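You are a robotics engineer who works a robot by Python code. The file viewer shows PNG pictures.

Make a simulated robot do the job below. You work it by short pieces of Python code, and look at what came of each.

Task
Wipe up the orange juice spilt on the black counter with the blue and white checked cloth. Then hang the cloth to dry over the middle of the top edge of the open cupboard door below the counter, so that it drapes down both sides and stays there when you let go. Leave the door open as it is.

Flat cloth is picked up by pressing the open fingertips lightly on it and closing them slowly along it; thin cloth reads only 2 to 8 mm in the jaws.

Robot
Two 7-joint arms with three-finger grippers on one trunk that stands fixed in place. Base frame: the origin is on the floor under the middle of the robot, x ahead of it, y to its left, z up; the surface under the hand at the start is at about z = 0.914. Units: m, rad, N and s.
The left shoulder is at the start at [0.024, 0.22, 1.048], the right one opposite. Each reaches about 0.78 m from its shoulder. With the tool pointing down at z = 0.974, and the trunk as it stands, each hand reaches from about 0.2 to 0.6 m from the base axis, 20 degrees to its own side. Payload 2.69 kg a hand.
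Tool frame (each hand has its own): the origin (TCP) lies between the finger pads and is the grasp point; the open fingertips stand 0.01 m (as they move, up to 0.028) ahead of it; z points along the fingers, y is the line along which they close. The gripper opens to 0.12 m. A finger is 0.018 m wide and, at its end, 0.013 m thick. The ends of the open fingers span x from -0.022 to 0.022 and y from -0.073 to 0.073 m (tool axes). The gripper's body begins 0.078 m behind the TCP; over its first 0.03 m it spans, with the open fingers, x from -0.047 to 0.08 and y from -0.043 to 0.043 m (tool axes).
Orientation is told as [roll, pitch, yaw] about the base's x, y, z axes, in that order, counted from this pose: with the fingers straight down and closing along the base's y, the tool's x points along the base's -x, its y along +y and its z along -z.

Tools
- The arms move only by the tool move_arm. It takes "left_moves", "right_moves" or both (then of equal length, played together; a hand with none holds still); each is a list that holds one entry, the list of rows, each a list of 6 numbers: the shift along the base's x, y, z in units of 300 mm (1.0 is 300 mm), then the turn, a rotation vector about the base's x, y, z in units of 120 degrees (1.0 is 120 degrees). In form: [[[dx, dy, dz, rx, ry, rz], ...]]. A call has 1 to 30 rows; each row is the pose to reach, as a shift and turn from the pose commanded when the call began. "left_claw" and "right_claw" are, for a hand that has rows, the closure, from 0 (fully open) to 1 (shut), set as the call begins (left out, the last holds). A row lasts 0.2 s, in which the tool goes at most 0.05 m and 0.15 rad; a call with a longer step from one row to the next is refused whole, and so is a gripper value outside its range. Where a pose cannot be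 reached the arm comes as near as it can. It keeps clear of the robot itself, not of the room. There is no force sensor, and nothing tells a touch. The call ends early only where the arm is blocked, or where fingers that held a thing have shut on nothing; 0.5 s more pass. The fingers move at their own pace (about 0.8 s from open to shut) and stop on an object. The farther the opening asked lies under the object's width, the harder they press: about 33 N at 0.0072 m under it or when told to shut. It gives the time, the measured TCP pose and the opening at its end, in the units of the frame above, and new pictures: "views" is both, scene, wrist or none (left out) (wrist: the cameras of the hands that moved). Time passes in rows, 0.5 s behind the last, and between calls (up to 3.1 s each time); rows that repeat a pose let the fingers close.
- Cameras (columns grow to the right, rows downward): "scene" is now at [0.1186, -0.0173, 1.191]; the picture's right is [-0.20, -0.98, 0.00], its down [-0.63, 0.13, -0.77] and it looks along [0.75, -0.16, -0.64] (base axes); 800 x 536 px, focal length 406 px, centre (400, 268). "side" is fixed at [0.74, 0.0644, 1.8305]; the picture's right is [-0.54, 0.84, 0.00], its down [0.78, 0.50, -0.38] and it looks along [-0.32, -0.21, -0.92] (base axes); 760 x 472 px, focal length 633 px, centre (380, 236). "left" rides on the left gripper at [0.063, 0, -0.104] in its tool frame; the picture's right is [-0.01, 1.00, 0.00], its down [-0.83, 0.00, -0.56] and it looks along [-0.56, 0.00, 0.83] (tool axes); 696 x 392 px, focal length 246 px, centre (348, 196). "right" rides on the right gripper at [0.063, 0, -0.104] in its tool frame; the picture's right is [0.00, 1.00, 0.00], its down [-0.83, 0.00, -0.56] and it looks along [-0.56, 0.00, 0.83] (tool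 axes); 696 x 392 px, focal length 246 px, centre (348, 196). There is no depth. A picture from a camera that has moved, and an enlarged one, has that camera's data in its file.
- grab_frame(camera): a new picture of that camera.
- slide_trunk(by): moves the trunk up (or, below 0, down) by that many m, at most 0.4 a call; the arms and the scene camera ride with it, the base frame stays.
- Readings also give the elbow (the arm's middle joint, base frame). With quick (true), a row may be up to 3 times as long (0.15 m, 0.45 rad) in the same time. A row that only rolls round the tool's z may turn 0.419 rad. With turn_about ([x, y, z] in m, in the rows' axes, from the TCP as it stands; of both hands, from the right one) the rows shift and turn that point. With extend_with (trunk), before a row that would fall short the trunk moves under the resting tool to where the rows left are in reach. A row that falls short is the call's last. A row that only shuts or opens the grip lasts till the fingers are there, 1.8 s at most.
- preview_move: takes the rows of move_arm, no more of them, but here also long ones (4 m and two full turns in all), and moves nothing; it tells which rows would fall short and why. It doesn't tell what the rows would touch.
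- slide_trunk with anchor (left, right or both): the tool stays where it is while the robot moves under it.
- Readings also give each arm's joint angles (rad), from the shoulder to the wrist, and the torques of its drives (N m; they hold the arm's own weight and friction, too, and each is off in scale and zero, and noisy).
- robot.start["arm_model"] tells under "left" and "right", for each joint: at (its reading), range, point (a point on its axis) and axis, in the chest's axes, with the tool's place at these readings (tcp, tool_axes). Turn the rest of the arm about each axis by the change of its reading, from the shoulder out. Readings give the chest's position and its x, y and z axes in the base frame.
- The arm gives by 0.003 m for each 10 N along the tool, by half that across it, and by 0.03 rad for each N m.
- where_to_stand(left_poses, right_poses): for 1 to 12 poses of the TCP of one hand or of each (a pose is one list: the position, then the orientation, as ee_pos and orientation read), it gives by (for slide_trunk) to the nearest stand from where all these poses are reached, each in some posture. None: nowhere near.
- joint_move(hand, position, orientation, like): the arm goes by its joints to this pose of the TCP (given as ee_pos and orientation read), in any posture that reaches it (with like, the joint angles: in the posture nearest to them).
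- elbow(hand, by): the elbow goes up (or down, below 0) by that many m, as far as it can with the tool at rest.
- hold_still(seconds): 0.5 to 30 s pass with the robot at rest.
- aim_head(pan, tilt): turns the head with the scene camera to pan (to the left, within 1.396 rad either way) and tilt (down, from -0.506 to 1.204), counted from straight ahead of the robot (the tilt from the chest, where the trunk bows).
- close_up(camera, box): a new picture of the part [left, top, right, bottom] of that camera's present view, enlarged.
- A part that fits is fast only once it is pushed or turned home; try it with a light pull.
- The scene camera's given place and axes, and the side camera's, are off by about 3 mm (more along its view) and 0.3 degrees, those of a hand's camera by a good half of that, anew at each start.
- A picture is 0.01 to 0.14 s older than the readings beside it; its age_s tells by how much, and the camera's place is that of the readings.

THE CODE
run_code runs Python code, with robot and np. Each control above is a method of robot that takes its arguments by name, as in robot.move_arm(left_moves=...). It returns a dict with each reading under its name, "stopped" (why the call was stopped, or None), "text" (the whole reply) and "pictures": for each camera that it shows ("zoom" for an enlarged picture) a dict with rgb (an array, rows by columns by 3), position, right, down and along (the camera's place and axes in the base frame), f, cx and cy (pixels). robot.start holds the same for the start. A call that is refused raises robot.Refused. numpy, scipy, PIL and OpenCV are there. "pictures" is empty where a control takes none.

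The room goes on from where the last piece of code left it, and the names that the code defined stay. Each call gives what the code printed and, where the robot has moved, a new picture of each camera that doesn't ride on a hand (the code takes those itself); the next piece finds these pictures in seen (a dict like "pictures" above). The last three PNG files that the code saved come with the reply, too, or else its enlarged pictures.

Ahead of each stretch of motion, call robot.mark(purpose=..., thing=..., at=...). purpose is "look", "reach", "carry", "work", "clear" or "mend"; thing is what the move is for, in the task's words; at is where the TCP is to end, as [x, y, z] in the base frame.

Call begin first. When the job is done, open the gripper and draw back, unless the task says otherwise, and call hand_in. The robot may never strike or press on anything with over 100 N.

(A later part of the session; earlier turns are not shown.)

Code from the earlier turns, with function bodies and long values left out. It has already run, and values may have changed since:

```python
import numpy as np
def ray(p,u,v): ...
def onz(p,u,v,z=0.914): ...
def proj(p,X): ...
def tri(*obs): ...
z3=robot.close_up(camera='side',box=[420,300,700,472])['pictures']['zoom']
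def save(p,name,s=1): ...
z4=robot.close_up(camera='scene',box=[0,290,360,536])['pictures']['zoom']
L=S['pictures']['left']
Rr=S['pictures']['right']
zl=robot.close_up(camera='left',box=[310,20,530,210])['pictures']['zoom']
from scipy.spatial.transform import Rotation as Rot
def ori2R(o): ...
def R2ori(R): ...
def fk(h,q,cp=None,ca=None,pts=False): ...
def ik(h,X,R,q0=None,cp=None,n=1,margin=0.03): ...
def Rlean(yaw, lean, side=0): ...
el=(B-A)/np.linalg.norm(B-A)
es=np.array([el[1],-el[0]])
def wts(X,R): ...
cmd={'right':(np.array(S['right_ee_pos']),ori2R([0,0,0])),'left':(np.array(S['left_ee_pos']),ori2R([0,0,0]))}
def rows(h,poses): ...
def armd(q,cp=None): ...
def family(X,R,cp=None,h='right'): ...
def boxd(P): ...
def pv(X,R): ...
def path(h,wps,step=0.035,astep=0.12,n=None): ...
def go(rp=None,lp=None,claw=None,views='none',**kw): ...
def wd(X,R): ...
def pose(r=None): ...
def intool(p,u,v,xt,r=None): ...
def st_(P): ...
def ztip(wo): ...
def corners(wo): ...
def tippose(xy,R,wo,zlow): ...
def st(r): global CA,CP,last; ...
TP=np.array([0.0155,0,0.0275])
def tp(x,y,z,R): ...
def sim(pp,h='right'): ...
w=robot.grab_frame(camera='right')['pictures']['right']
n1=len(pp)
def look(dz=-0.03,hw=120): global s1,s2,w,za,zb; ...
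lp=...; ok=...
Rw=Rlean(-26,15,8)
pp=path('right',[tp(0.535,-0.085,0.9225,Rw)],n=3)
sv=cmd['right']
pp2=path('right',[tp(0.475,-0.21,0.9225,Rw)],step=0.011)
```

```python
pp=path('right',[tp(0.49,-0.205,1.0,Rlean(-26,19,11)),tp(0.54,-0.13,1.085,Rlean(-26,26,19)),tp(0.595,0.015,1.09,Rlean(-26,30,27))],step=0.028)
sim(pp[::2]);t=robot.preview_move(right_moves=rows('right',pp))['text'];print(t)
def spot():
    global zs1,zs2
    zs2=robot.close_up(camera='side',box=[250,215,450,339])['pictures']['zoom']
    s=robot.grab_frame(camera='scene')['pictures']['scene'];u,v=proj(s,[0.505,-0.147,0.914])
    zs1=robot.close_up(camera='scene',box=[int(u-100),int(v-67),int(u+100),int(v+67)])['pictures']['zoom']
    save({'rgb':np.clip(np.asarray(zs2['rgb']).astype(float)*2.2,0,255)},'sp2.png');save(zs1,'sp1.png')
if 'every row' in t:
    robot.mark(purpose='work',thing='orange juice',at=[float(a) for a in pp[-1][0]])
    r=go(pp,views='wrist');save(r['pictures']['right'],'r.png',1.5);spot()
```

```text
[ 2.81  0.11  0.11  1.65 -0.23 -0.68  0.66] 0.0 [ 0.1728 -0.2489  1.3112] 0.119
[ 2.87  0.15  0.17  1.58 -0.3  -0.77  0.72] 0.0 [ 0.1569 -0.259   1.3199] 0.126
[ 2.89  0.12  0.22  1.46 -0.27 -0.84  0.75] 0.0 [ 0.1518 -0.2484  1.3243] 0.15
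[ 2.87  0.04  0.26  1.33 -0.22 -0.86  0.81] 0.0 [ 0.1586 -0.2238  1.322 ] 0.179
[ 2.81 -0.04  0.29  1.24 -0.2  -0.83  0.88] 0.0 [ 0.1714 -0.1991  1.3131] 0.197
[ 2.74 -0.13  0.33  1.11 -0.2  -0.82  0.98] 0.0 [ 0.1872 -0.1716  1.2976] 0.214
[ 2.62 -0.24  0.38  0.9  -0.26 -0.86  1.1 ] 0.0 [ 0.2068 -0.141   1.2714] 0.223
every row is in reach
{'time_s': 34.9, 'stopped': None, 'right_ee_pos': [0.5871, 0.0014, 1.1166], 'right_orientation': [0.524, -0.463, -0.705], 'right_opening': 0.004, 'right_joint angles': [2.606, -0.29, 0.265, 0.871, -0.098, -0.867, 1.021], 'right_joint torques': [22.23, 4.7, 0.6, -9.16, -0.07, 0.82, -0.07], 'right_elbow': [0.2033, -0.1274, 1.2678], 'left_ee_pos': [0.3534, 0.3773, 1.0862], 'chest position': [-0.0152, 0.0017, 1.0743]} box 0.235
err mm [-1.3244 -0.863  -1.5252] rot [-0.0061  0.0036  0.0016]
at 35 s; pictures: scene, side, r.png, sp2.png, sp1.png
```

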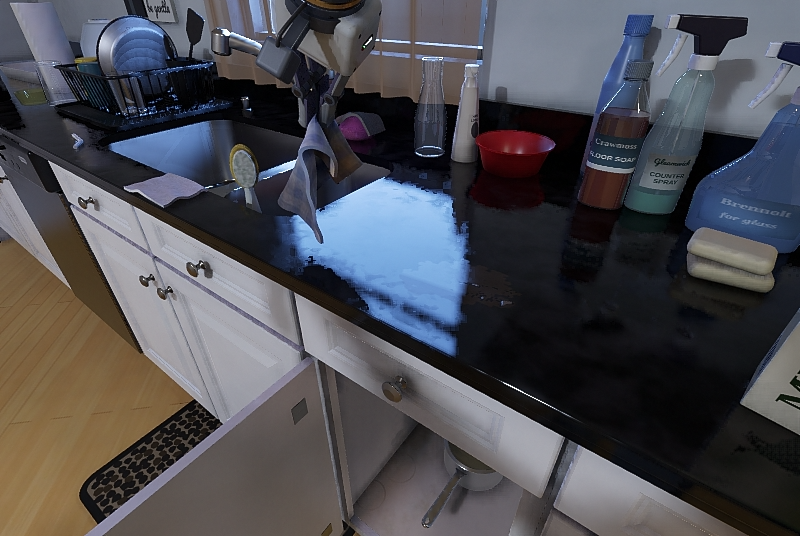

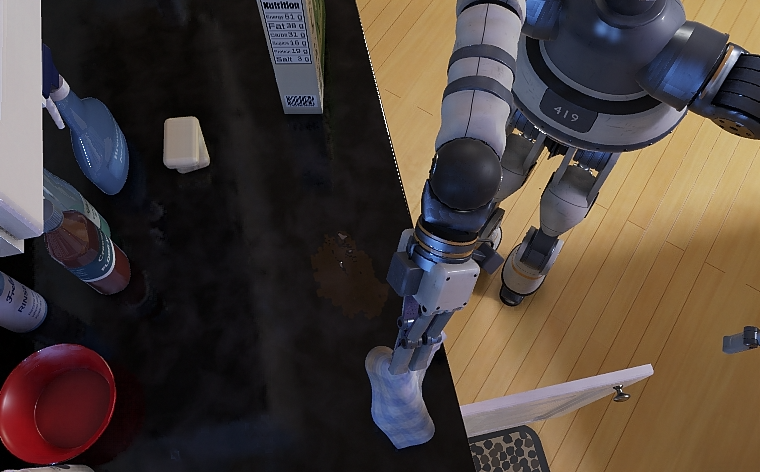

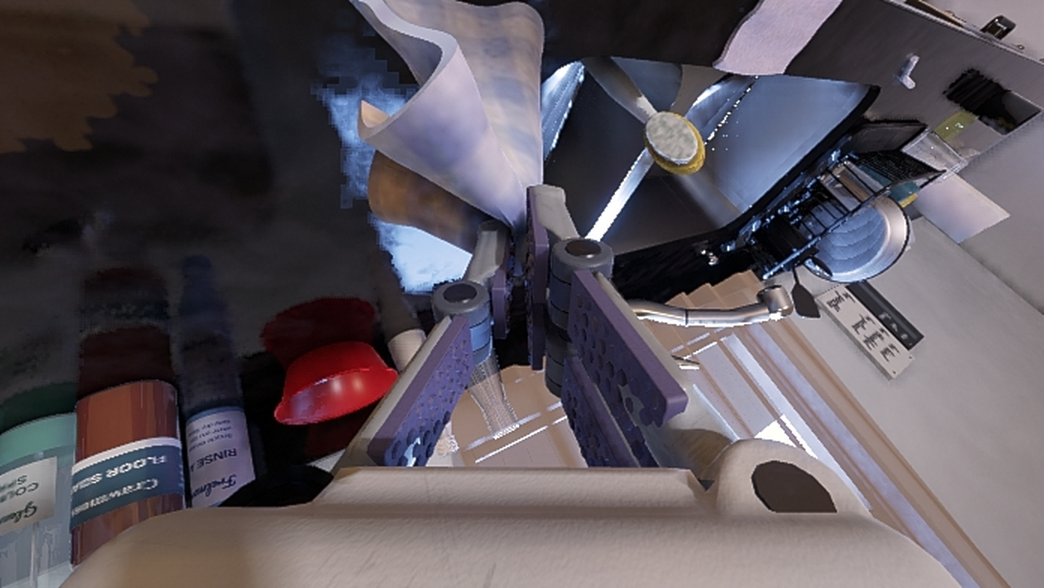

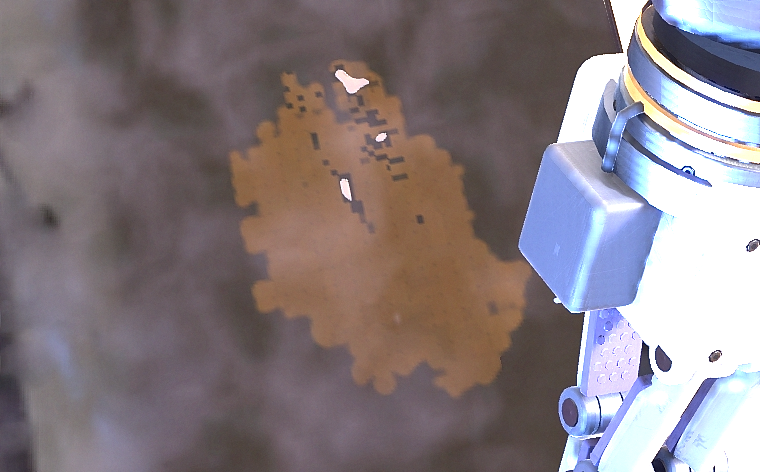

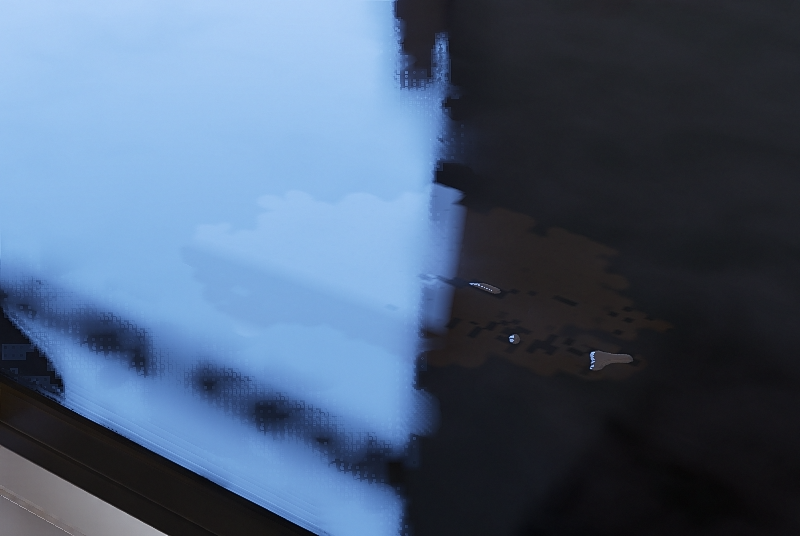

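```python
c0=np.array([0.503,-0.147])
for uv in [(230,155),(255,300),(385,392),(455,395),(530,265),(460,165),(365,65),(285,72),(350,82),(381,137),(346,188)]:
    P=onz(zs2,*uv);print(uv,P[:2],round((P[:2]-c0)@el,3),round((P[:2]-c0)@es,3))
def sp(a,b,z,R): return tp(*(c0+a*el+b*es),z,R)
def chain(*segs):
    sv=cmd['right'];out=[]
    for wps,kw in segs:
        out+=path('right',wps,**kw);cmd['right']=out[-1]
    cmd['right']=sv;return out
pp=chain(([tp(0.575,-0.015,1.01,Rlean(-26,26,24)),sp(0.085,0.0,0.925,Rlean(-26,18,12))],dict(step=0.022)),
         ([sp(0.07,0,0.9215,Rw),sp(-0.10,-0.005,0.9215,Rlean(-26,13,3)),sp(-0.16,0.03,0.922,Rlean(-26,12,-4))],dict(step=0.0135)))
print(len(pp));sim(pp[::2]+[pp[-1]]);print(robot.preview_move(right_moves=rows('right',pp))['text'],pp[-1][0])
```

```text
(230, 155) [ 0.5056 -0.2151] -0.06 0.032
(255, 300) [ 0.5506 -0.1711] -0.001 0.053
(385, 392) [ 0.5538 -0.1067] 0.059 0.028
(455, 395) [ 0.5399 -0.083 ] 0.074 0.005
(530, 265) [ 0.4789 -0.087 ] 0.043 -0.048
(460, 165) [ 0.4584 -0.1339] -0.008 -0.046
(365, 65) [ 0.4427 -0.1912] -0.066 -0.035
(285, 72) [ 0.4632 -0.2172] -0.081 -0.005
(350, 82) [ 0.4524 -0.1921] -0.063 -0.026
(381, 137) [ 0.4656 -0.1678] -0.035 -0.024
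(346, 188) [ 0.4918 -0.1673] -0.023 -0.001
28
[ 2.62 -0.27  0.27  0.96 -0.1  -0.8   1.01] 0.0 [ 0.2001 -0.1333  1.2715] 0.232
[ 2.63 -0.24  0.28  1.12 -0.1  -0.7   0.98] 0.0 [ 0.1997 -0.1424  1.2756] 0.226
[ 2.61 -0.21  0.27  1.21 -0.12 -0.67  0.95] 0.0 [ 0.2047 -0.1505  1.2735] 0.218
[ 2.57 -0.19  0.26  1.24 -0.14 -0.7   0.91] 0.0 [ 0.2136 -0.1567  1.2664] 0.208
[ 2.53 -0.17  0.24  1.27 -0.16 -0.73  0.86] 0.0 [ 0.2226 -0.1638  1.2585] 0.197
[ 2.51 -0.14  0.22  1.24 -0.17 -0.84  0.82] 0.0 [ 0.2267 -0.1728  1.2561] 0.187
[ 2.56 -0.09  0.21  1.34 -0.19 -0.8   0.79] 0.0 [ 0.2182 -0.1855  1.2685] 0.178
[ 2.62 -0.05  0.19  1.45 -0.2  -0.77  0.77] 0.0 [ 0.2081 -0.1981  1.2805] 0.168
[ 2.67 -0.01  0.17  1.54 -0.22 -0.74  0.74] 0.0 [ 0.1978 -0.2107  1.2908] 0.156
[ 2.71  0.03  0.14  1.62 -0.24 -0.72  0.72] 0.0 [ 0.1889 -0.2233  1.2985] 0.142
[ 2.73  0.07  0.11  1.66 -0.26 -0.71  0.68] 0.0 [ 0.1825 -0.2363  1.3028] 0.127
[ 2.74  0.11  0.08  1.66 -0.29 -0.72  0.65] 0.0 [ 0.1805 -0.2491  1.303 ] 0.111
[ 2.72  0.13  0.04  1.62 -0.31 -0.77  0.61] 0.0 [ 0.1841 -0.2551  1.2994] 0.1
[ 2.7   0.15  0.01  1.57 -0.34 -0.82  0.58] 0.0 [ 0.1898 -0.2616  1.2936] 0.089
[ 2.68  0.16 -0.01  1.53 -0.35 -0.85  0.56] 0.0 [ 0.1938 -0.2649  1.2896] 0.083
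every row is in reach [ 0.4691 -0.3062  0.952 ]
at 38 s; pictures: scene, side
```

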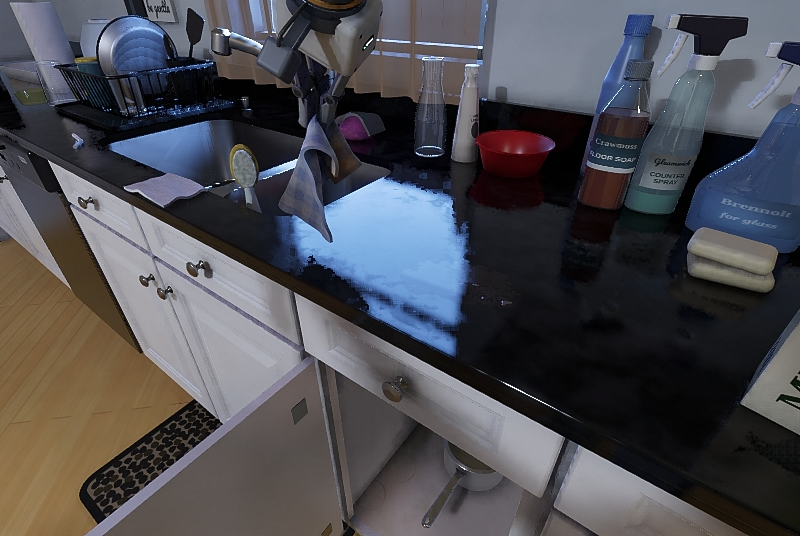

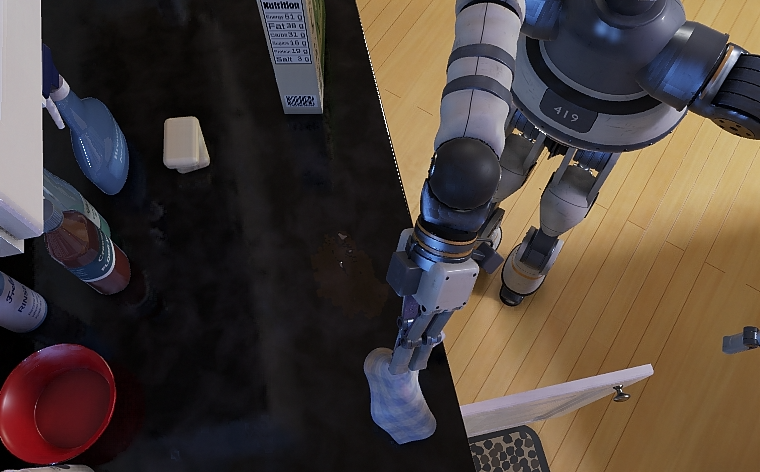

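```python
pp=chain(([tp(0.575,-0.015,1.01,Rlean(-26,26,24)),sp(0.08,0.002,0.926,Rlean(-26,18,12))],dict(step=0.022)),
         ([sp(0.065,0,0.9222,Rw),sp(-0.02,-0.010,0.9222,Rlean(-26,13,5)),sp(-0.085,-0.022,0.9222,Rlean(-26,12,3)),sp(-0.135,0.04,0.9222,Rlean(-26,12,0))],dict(step=0.0125)))
print(len(pp));sim(pp[-10::2]+[pp[-1]]);t=robot.preview_move(right_moves=rows('right',pp))['text'];print(t)
if 'every row' in t:
    robot.mark(purpose='work',thing='orange juice',at=[float(a) for a in pp[-1][0]])
    r=go(pp);look()
```

```text
29
[ 2.72  0.04  0.15  1.64 -0.25 -0.74  0.72] 0.0 [ 0.1857 -0.2262  1.3009] 0.141
[ 2.75  0.08  0.12  1.69 -0.28 -0.73  0.7 ] 0.0 [ 0.178  -0.238   1.3061] 0.128
[ 2.75  0.11  0.09  1.68 -0.3  -0.74  0.67] 0.0 [ 0.1786 -0.2478  1.3046] 0.115
[ 2.72  0.14  0.07  1.63 -0.31 -0.77  0.63] 0.0 [ 0.1836 -0.2571  1.2994] 0.101
[ 2.67  0.17  0.05  1.53 -0.33 -0.82  0.58] 0.0 [ 0.1939 -0.2667  1.289 ] 0.088
[ 2.64  0.18  0.04  1.46 -0.33 -0.85  0.55] 0.0 [ 0.2017 -0.2702  1.2812] 0.082
every row is in reach
{'time_s': 45.0, 'stopped': None, 'right_ee_pos': [0.487, -0.2911, 0.9547], 'right_orientation': [0.009, -0.201, -0.451], 'right_opening': 0.004, 'right_joint angles': [2.67, 0.211, 0.066, 1.473, -0.36, -0.866, 0.571], 'right_joint torques': [17.92, -2.13, 0.64, -6.02, -0.67, 0.09, -0.05], 'right_elbow': [0.1993, -0.2787, 1.2819], 'left_ee_pos': [0.3534, 0.3777, 1.086], 'chest position': [-0.0117, -0.0006, 1.0721]} box 0.074
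err mm [-1.1729 -1.1026  2.3783] rot [0.0116 0.0037 0.0046]
at 45 s; pictures: scene, side, za.png, zb.png, r.png
```

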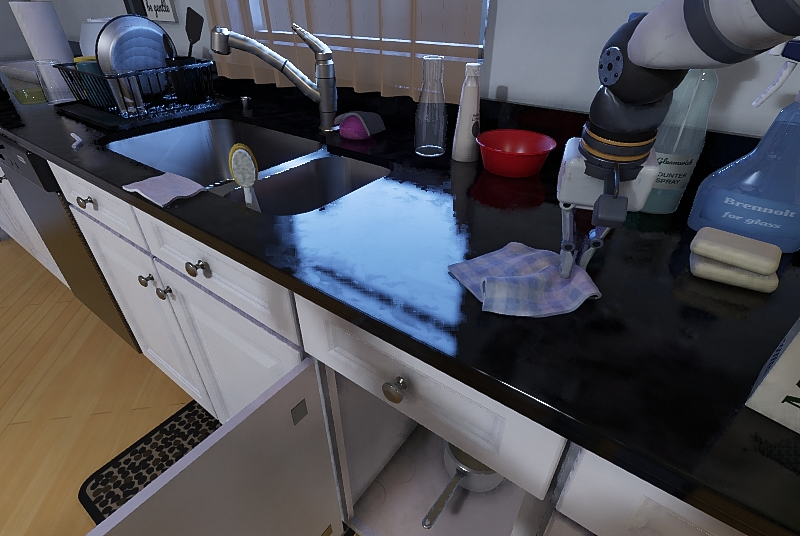

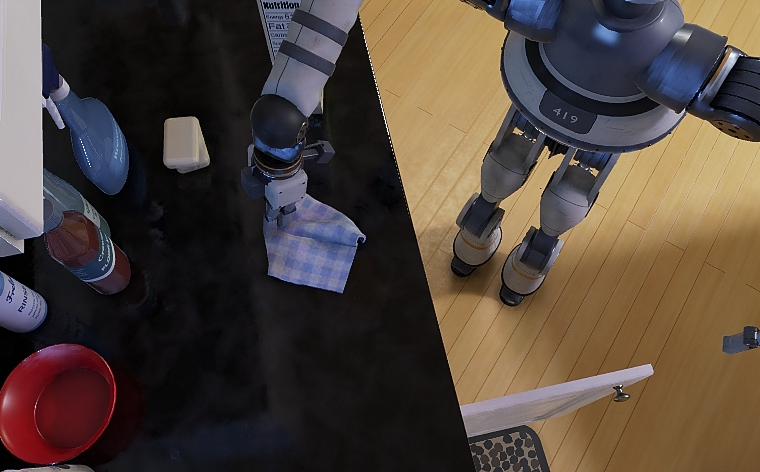

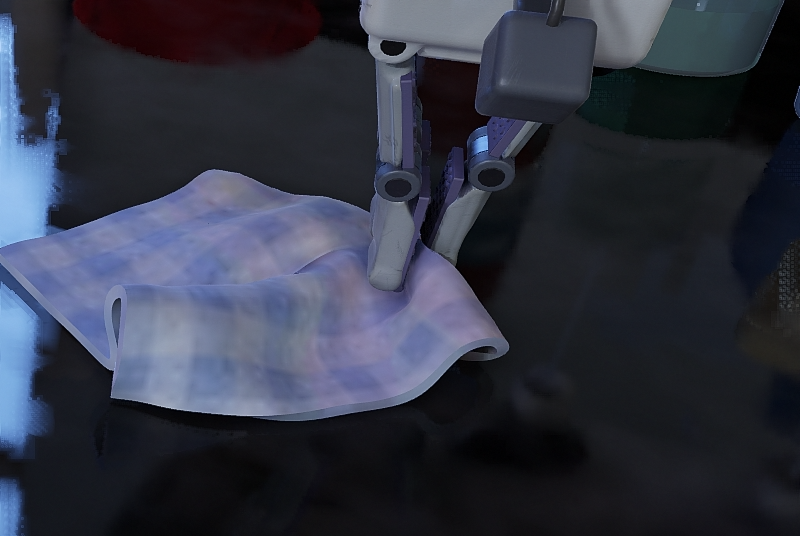

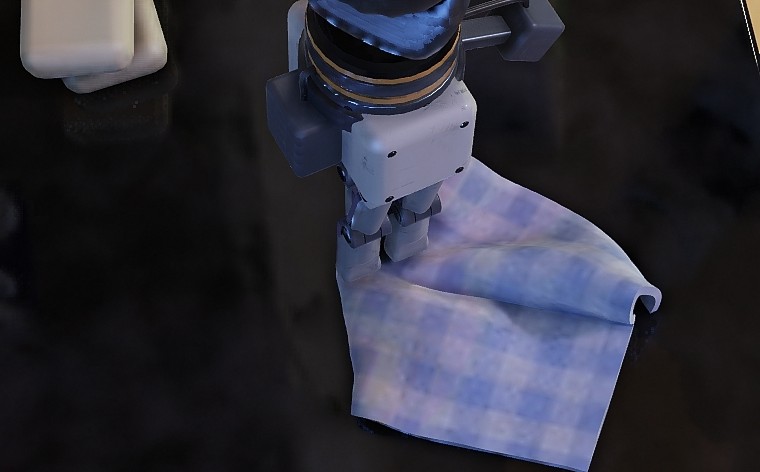

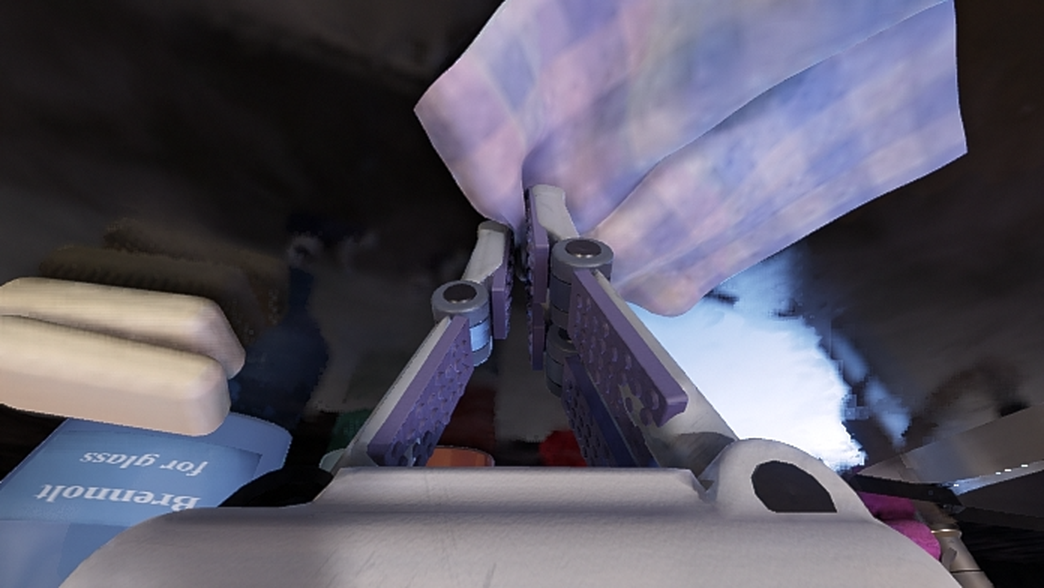

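```python
pp=path('right',[tp(0.49,-0.25,1.0,Rlean(-26,15,6)),tp(0.53,-0.15,1.085,Rlean(-28,22,17)),tp(0.555,0.035,1.09,Rlean(-32,24,31))],step=0.028)
sim(pp);t=robot.preview_move(right_moves=rows('right',pp))['text'];print(t)
def spot():
    global zs1,zs2
    zs2=robot.close_up(camera='side',box=[190,170,470,344])['pictures']['zoom']
    s=robot.grab_frame(camera='scene')['pictures']['scene'];u,v=proj(s,[0.495,-0.19,0.914])
    zs1=robot.close_up(camera='scene',box=[int(u-140),int(v-94),int(u+140),int(v+94)])['pictures']['zoom']
    save({'rgb':np.clip(np.asarray(zs2['rgb']).astype(float)*2.2,0,255)},'sp2.png');save(zs1,'sp1.png')
if 'every row' in t:
    robot.mark(purpose='carry',thing='blue and white checked cloth',at=[0.41,0.17,0.76])
    r=go(pp,views='wrist');save(r['pictures']['right'],'r.png',1.5);spot()
```

```text
[ 2.72  0.2   0.08  1.47 -0.35 -0.89  0.58] 0.0 [ 0.1902 -0.2764  1.2909] 0.084
[ 2.76  0.2   0.1   1.45 -0.33 -0.92  0.59] 0.0 [ 0.181  -0.2753  1.2984] 0.092
[ 2.79  0.19  0.13  1.43 -0.31 -0.95  0.6 ] 0.0 [ 0.1739 -0.2726  1.3042] 0.102
[ 2.82  0.18  0.15  1.4  -0.29 -0.97  0.62] 0.0 [ 0.1679 -0.2677  1.3093] 0.115
[ 2.83  0.15  0.17  1.36 -0.26 -0.99  0.65] 0.0 [ 0.1646 -0.2601  1.3128] 0.129
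[ 2.84  0.12  0.2   1.31 -0.24 -1.    0.68] 0.0 [ 0.1639 -0.2507  1.3146] 0.144
[ 2.84  0.09  0.22  1.26 -0.21 -1.01  0.72] 0.0 [ 0.1642 -0.2401  1.3154] 0.158
[ 2.84  0.05  0.24  1.25 -0.19 -0.98  0.77] 0.0 [ 0.1638 -0.2294  1.3163] 0.17
[ 2.84  0.02  0.25  1.25 -0.17 -0.94  0.81] 0.0 [ 0.1646 -0.2188  1.316 ] 0.18
[ 2.83 -0.02  0.27  1.24 -0.15 -0.91  0.86] 0.0 [ 0.166  -0.2073  1.3147] 0.191
[ 2.82 -0.06  0.29  1.23 -0.13 -0.88  0.91] 0.0 [ 0.1675 -0.1945  1.3127] 0.203
[ 2.81 -0.09  0.33  1.21 -0.16 -0.85  1.  ] 0.0 [ 0.1706 -0.1856  1.3095] 0.211
[ 2.8  -0.14  0.35  1.18 -0.14 -0.83  1.05] 0.0 [ 0.1719 -0.1703  1.3058] 0.223
[ 2.78 -0.2   0.36  1.15 -0.12 -0.8   1.11] 0.0 [ 0.173  -0.1538  1.301 ] 0.233
[ 2.77 -0.26  0.36  1.1  -0.1  -0.78  1.17] 0.0 [ 0.1738 -0.1363  1.2946] 0.243
every row is in reach
{'time_s': 48.5, 'stopped': None, 'right_ee_pos': [0.5467, 0.0193, 1.1156], 'right_orientation': [0.578, -0.359, -0.784], 'right_opening': 0.004, 'right_joint angles': [2.777, -0.244, 0.389, 1.126, -0.143, -0.777, 1.201], 'right_joint torques': [20.09, 5.43, 0.55, -9.43, 0.01, 0.78, -0.04], 'right_elbow': [0.1724, -0.138, 1.2947], 'left_ee_pos': [0.3534, 0.3775, 1.0862], 'chest position': [-0.0114, -0.0008, 1.0718]} box 0.241
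err mm [-2.2454 -0.3971 -1.3381] rot [-0.0045  0.0005 -0.0014]
at 49 s; pictures: scene, side, r.png, sp2.png, sp1.png
```

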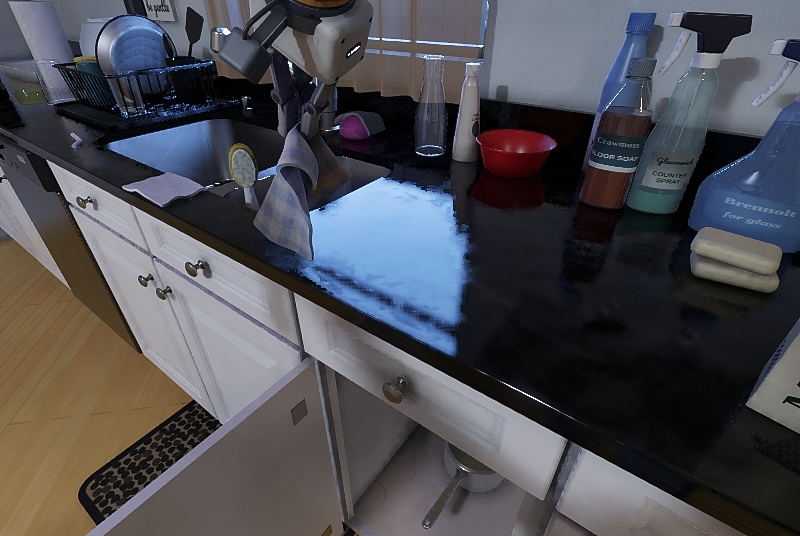

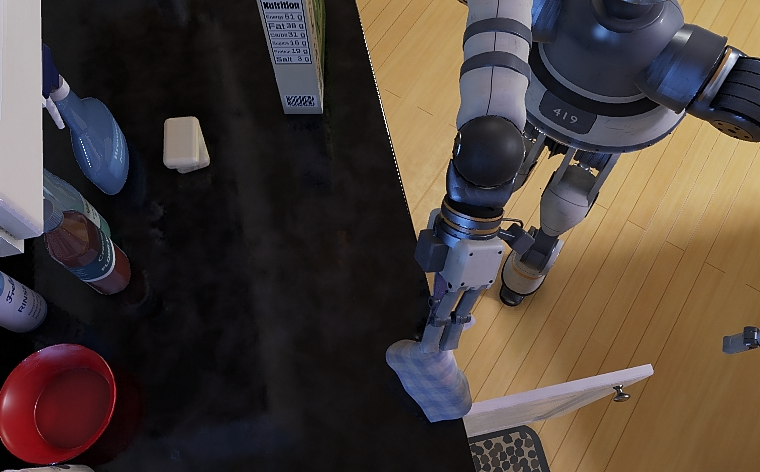

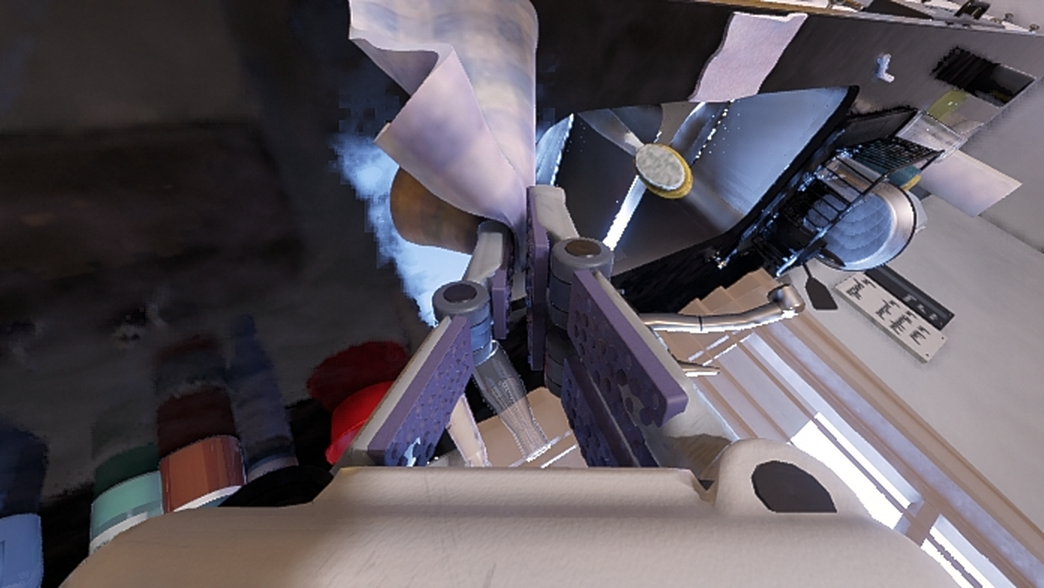

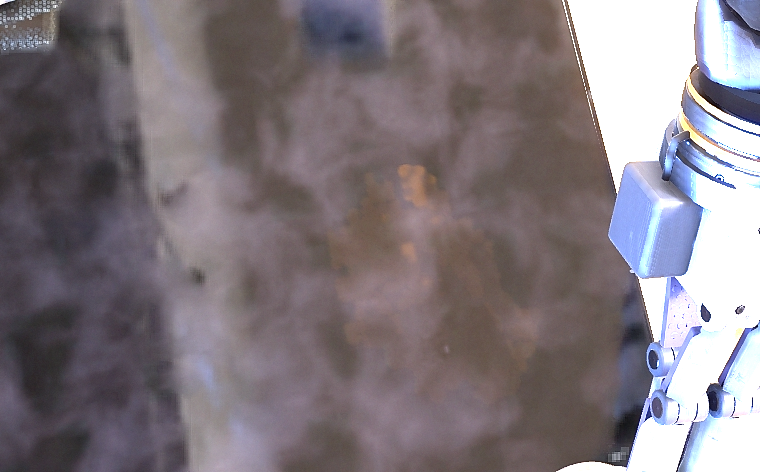

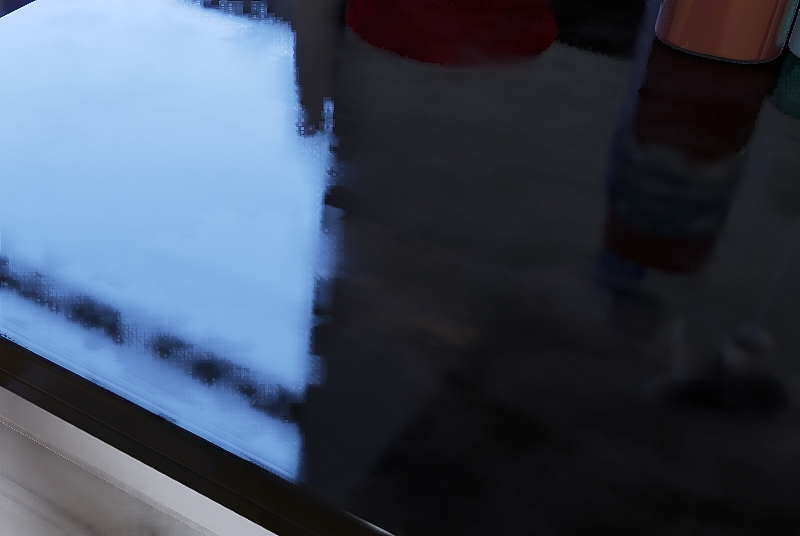

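```python
spot()
r=robot.aim_head(pan=0.45,tilt=0.75);st(r);s1=r['pictures']['scene']
L2=robot.grab_frame(camera='left')['pictures']['left']
import os;os.remove('sp1.png');save(L2,'l.png',1.5)
```

```text
{'time_s': 53.9, 'stopped': None, 'right_ee_pos': [0.5469, 0.019, 1.1153], 'right_orientation': [0.577, -0.358, -0.781], 'right_opening': 0.004, 'right_joint angles': [2.777, -0.243, 0.389, 1.126, -0.143, -0.777, 1.197], 'right_joint torques': [20.11, 4.97, 0.38, -9.53, -0.14, 0.7, -0.02], 'right_elbow': [0.1724, -0.138, 1.2947], 'left_ee_pos': [0.3537, 0.3776, 1.086], 'chest position': [-0.0112, -0.0007, 1.0718]} box 0.241
at 54 s; pictures: scene, side, sp2.png, l.png
```

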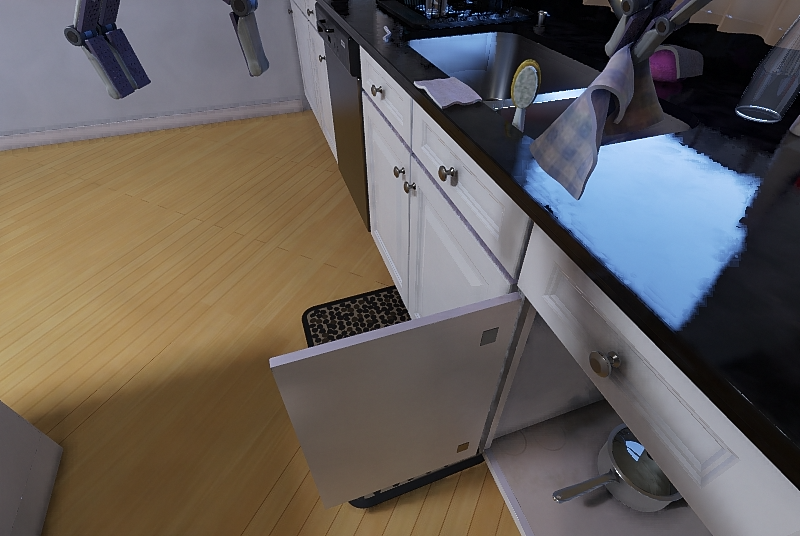

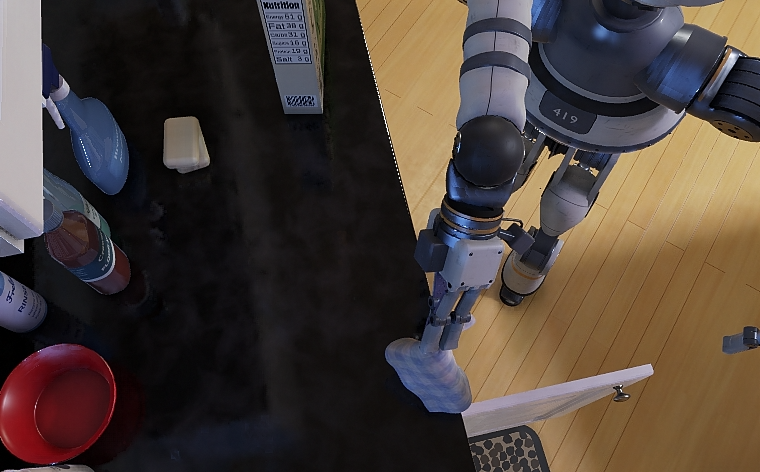

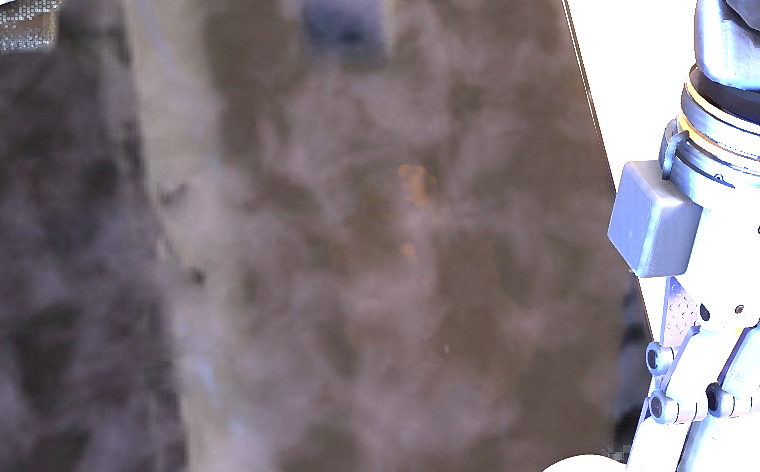

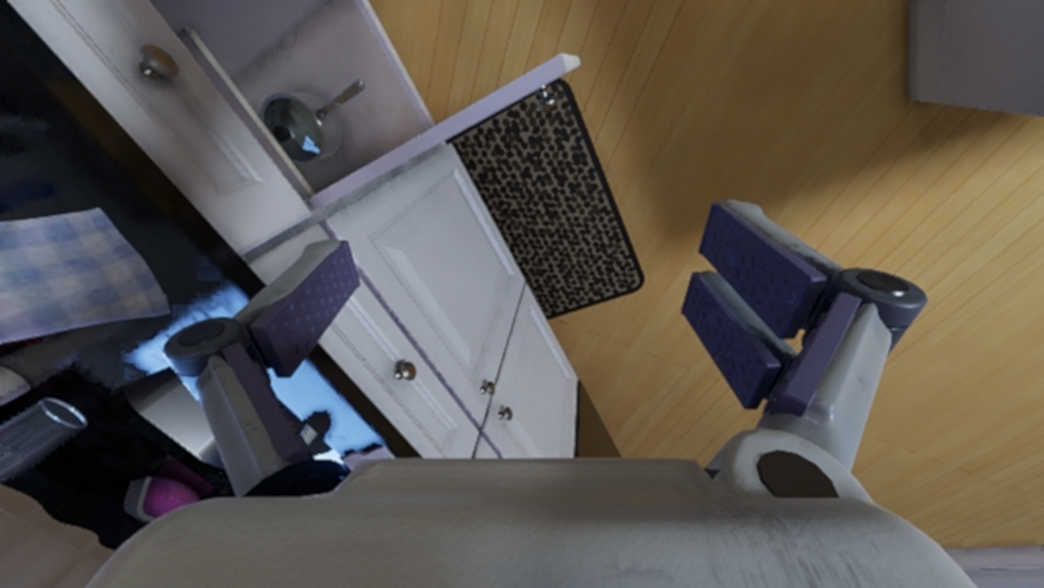

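```python
F1=tri((z3,627,178),(L,741/1.5,73/1.5),(Rr,1015/1.5,62/1.5),(s1,270.5,367),(L2,560/1.5,53/1.5));print(F1)
F2=tri((z3,633,196),(L,747/1.5,82/1.5),(Rr,1019/1.5,72/1.5),(s1,269.5,358),(L2,567/1.5,70/1.5));print(F2)
H1=tri((z4,640,64),(L,510/1.5,277/1.5),(s1,524,297),(L2,310/1.5,198/1.5));print(H1)
H2=tri((z4,626,57),(L,516/1.5,284/1.5),(s1,519,291),(L2,316/1.5,208/1.5));print(H2)
Fe=(F1[0]+F2[0])/2;He=(H1[0]+H2[0])/2;M=(Fe+He)/2;ud=(Fe-He);ud[2]=0;print(np.linalg.norm(ud));ud/=np.linalg.norm(ud);nd=np.array([ud[1],-ud[0],0]);print(M,ud,nd)
def dc(P): return np.array([(P-M)@ud,(P-M)@nd,P[2]-M[2]])
def dp(u,n,z,R): return tp(*(M+u*ud+n*nd+[0,0,z]),R)
Rd=Rlean(-38,12,40)
pp=path('right',[tp(0.49,0.16,1.04,Rlean(-36,17,37)),dp(0.01,0.055,0.20,Rd),dp(0.01,0.06,0.12,Rd)],step=0.025)
sim(pp);print(robot.preview_move(right_moves=rows('right',pp))['text'])
za=robot.close_up(camera='scene',box=[470,20,770,221])['pictures']['zoom']
zb=robot.close_up(camera='side',box=[330,310,530,434])['pictures']['zoom']
```

```text
(array([0.297 , 0.3415, 0.7176]), [array([-5.5, -2.5]), array([ 1.2, -0.2]), array([-0.2,  0.9]), array([-0.9,  0.6]), array([0.5, 0.5])])
(array([0.3071, 0.3518, 0.7184]), [array([-2.5,  1.1]), array([1.3, 0.3]), array([-0.7,  1.3]), array([-1.2,  1.1]), array([-0.6, -1.5])])
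(array([0.5807, 0.0575, 0.7168]), [array([1. , 1.3]), array([-1.1,  0.9]), array([-4.6,  2.1]), array([-2.1,  1.2])])
(array([0.593 , 0.0675, 0.7157]), [array([ 1.4, -0.8]), array([-0.9,  0.3]), array([-3.8,  1.7]), array([-1.5,  1.1])])
0.4022805674981487
[0.4444 0.2046 0.7171] [-0.708   0.7063  0.    ] [0.7063 0.708  0.    ]
[ 2.8  -0.28  0.41  1.15 -0.12 -0.76  1.24] 0.0 [ 0.1664 -0.1298  1.2973] 0.25
[ 2.83 -0.31  0.43  1.19 -0.1  -0.72  1.29] 0.0 [ 0.1583 -0.1199  1.2986] 0.259
[ 2.85 -0.35  0.46  1.22 -0.08 -0.69  1.33] 0.0 [ 0.1517 -0.1099  1.2982] 0.259
[ 2.86 -0.38  0.48  1.24 -0.07 -0.65  1.38] 0.0 [ 0.1472 -0.1008  1.2963] 0.259
[ 2.85 -0.39  0.53  1.25 -0.13 -0.62  1.47] 0.0 [ 0.1484 -0.0965  1.2933] 0.259
[ 2.82 -0.4   0.59  1.25 -0.23 -0.59  1.57] 0.0 [ 0.1539 -0.0943  1.2885] 0.259
[ 2.76 -0.4   0.65  1.23 -0.38 -0.59  1.7 ] 0.0 [ 0.164  -0.0929  1.2806] 0.259
[ 2.69 -0.4   0.73  1.21 -0.57 -0.59  1.85] 0.0 [ 0.1775 -0.0912  1.269 ] 0.259
[ 2.6  -0.4   0.8   1.18 -0.77 -0.61  2.  ] 0.0 [ 0.1929 -0.0893  1.2536] 0.259
[ 2.5  -0.4   0.89  1.15 -0.99 -0.64  2.13] 0.0 [ 0.2094 -0.0878  1.2344] 0.258
[ 2.39 -0.4   0.96  1.13 -1.18 -0.67  2.24] 0.0 [ 0.2244 -0.0866  1.2131] 0.253
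[ 2.3  -0.4   1.    1.12 -1.34 -0.69  2.32] 0.0 [ 0.2361 -0.0859  1.1932] 0.249
[ 2.23 -0.4   1.02  1.12 -1.44 -0.69  2.38] 0.0 [ 0.244  -0.0859  1.1775] 0.247
[ 2.15 -0.4   1.03  1.11 -1.56 -0.7   2.43] 0.0 [ 0.2515 -0.0857  1.1595] 0.245
[ 2.07 -0.4   1.04  1.1  -1.66 -0.71  2.46] 0.0 [ 0.2581 -0.0856  1.139 ] 0.243
[ 1.98 -0.4   1.05  1.07 -1.76 -0.72  2.49] 0.0 [ 0.2633 -0.0855  1.1169] 0.241
every row is in reach
at 54 s; pictures: scene, side, 319_zoom.png, 320_zoom.png
```

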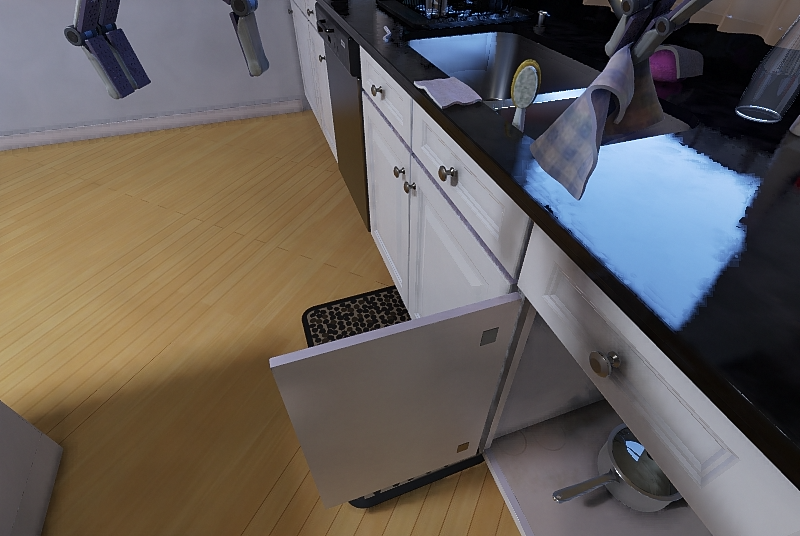

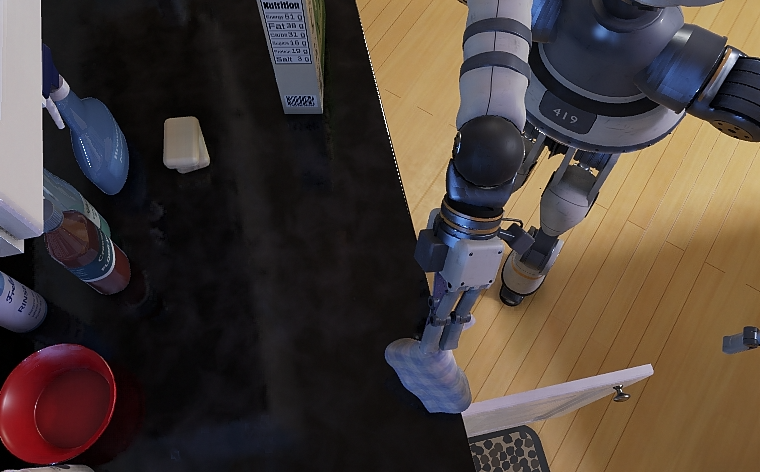

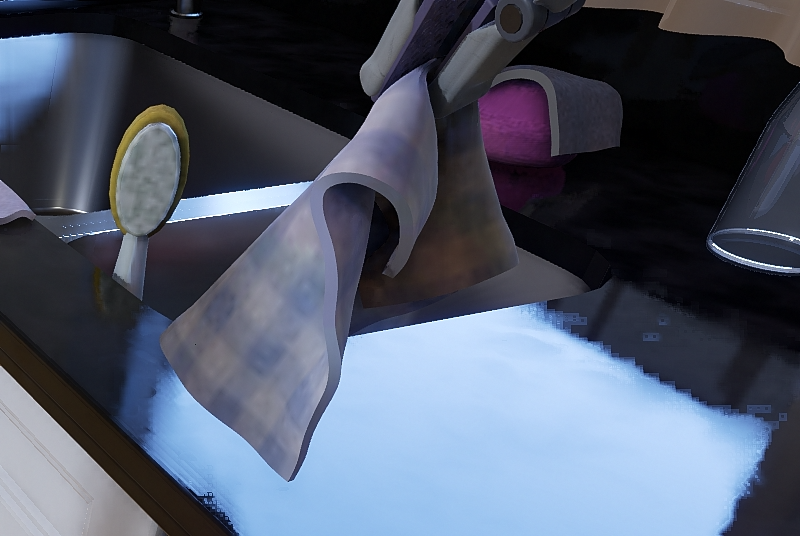

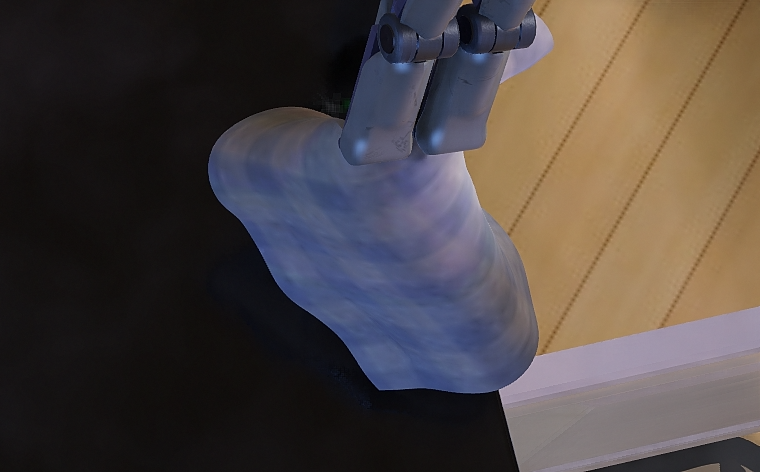

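```python
tip=pose()[0]+pose()[1]@TP
for n,o in [('B',tri((za,290,480),(L2,100/1.5,208/1.5))),('C',tri((zb,380,389),(L2,168/1.5,316/1.5)))]: print(n,o,dc(o[0])-dc(tip))
Rd=Rlean(-38,16,40)
pp=path('right',[tp(0.49,0.155,1.06,Rlean(-36,20,37)),dp(0.01,0.06,0.19,Rd)],step=0.025)
t=robot.preview_move(right_moves=rows('right',pp+[dp(0.01,0.06,0.11,Rd)]))['text'];print(t)
def look2(c=None):
    global za,zb,zl,w
    c=M+[0,0,0.05] if c is None else c;out=[]
    for n,W,H,hw in [('scene',800,536,150),('side',760,472,120),('left',696,392,130)]:
        p=robot.grab_frame(camera=n)['pictures'][n]
        u,v=proj(p,c);hh=hw*H/W;u=np.clip(u,hw,W-hw);v=np.clip(v,hh,H-hh)
        out.append(robot.close_up(camera=n,box=[int(u-hw),int(v-hh),int(u+hw),int(v+hh)])['pictures']['zoom'])
    za,zb,zl=out;w=robot.grab_frame(camera='right')['pictures']['right']
    save(za,'za.png');save(zb,'zb.png');save({'rgb':np.vstack([zl['rgb'],w['rgb']])},'lr.png',1.3)
if 'every row' in t:
    r=go(pp);look2(M+[0,0,0.09])
```

```text
B (array([0.5235, 0.025 , 0.9477]), [array([-6.1,  9. ]), array([-3.5,  2.1])]) [ 0.0144 -0.0273 -0.1405]
C (array([0.6159, 0.0665, 0.9517]), [array([ 5.1, 15.7]), array([-3.7, -2.6])]) [-0.0218  0.0674 -0.1366]
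every row is in reach
{'time_s': 58.6, 'stopped': None, 'right_ee_pos': [0.4735, 0.2325, 0.9307], 'right_orientation': [0.72, -0.214, -0.848], 'right_opening': 0.004, 'right_joint angles': [1.986, -0.354, 1.328, 1.087, -1.883, -0.995, 2.409], 'right_joint torques': [20.47, 2.9, 4.88, -3.43, -0.97, 0.3, -0.02], 'right_elbow': [0.2645, -0.0928, 1.1293], 'left_ee_pos': [0.3535, 0.3774, 1.0864], 'chest position': [-0.0122, -0.0008, 1.0726]} box 0.236
err mm [ 0.1625 -1.5397  0.0523] rot [ 0.0006 -0.0025 -0.002 ]
at 59 s; pictures: scene, side, za.png, zb.png, lr.png
```

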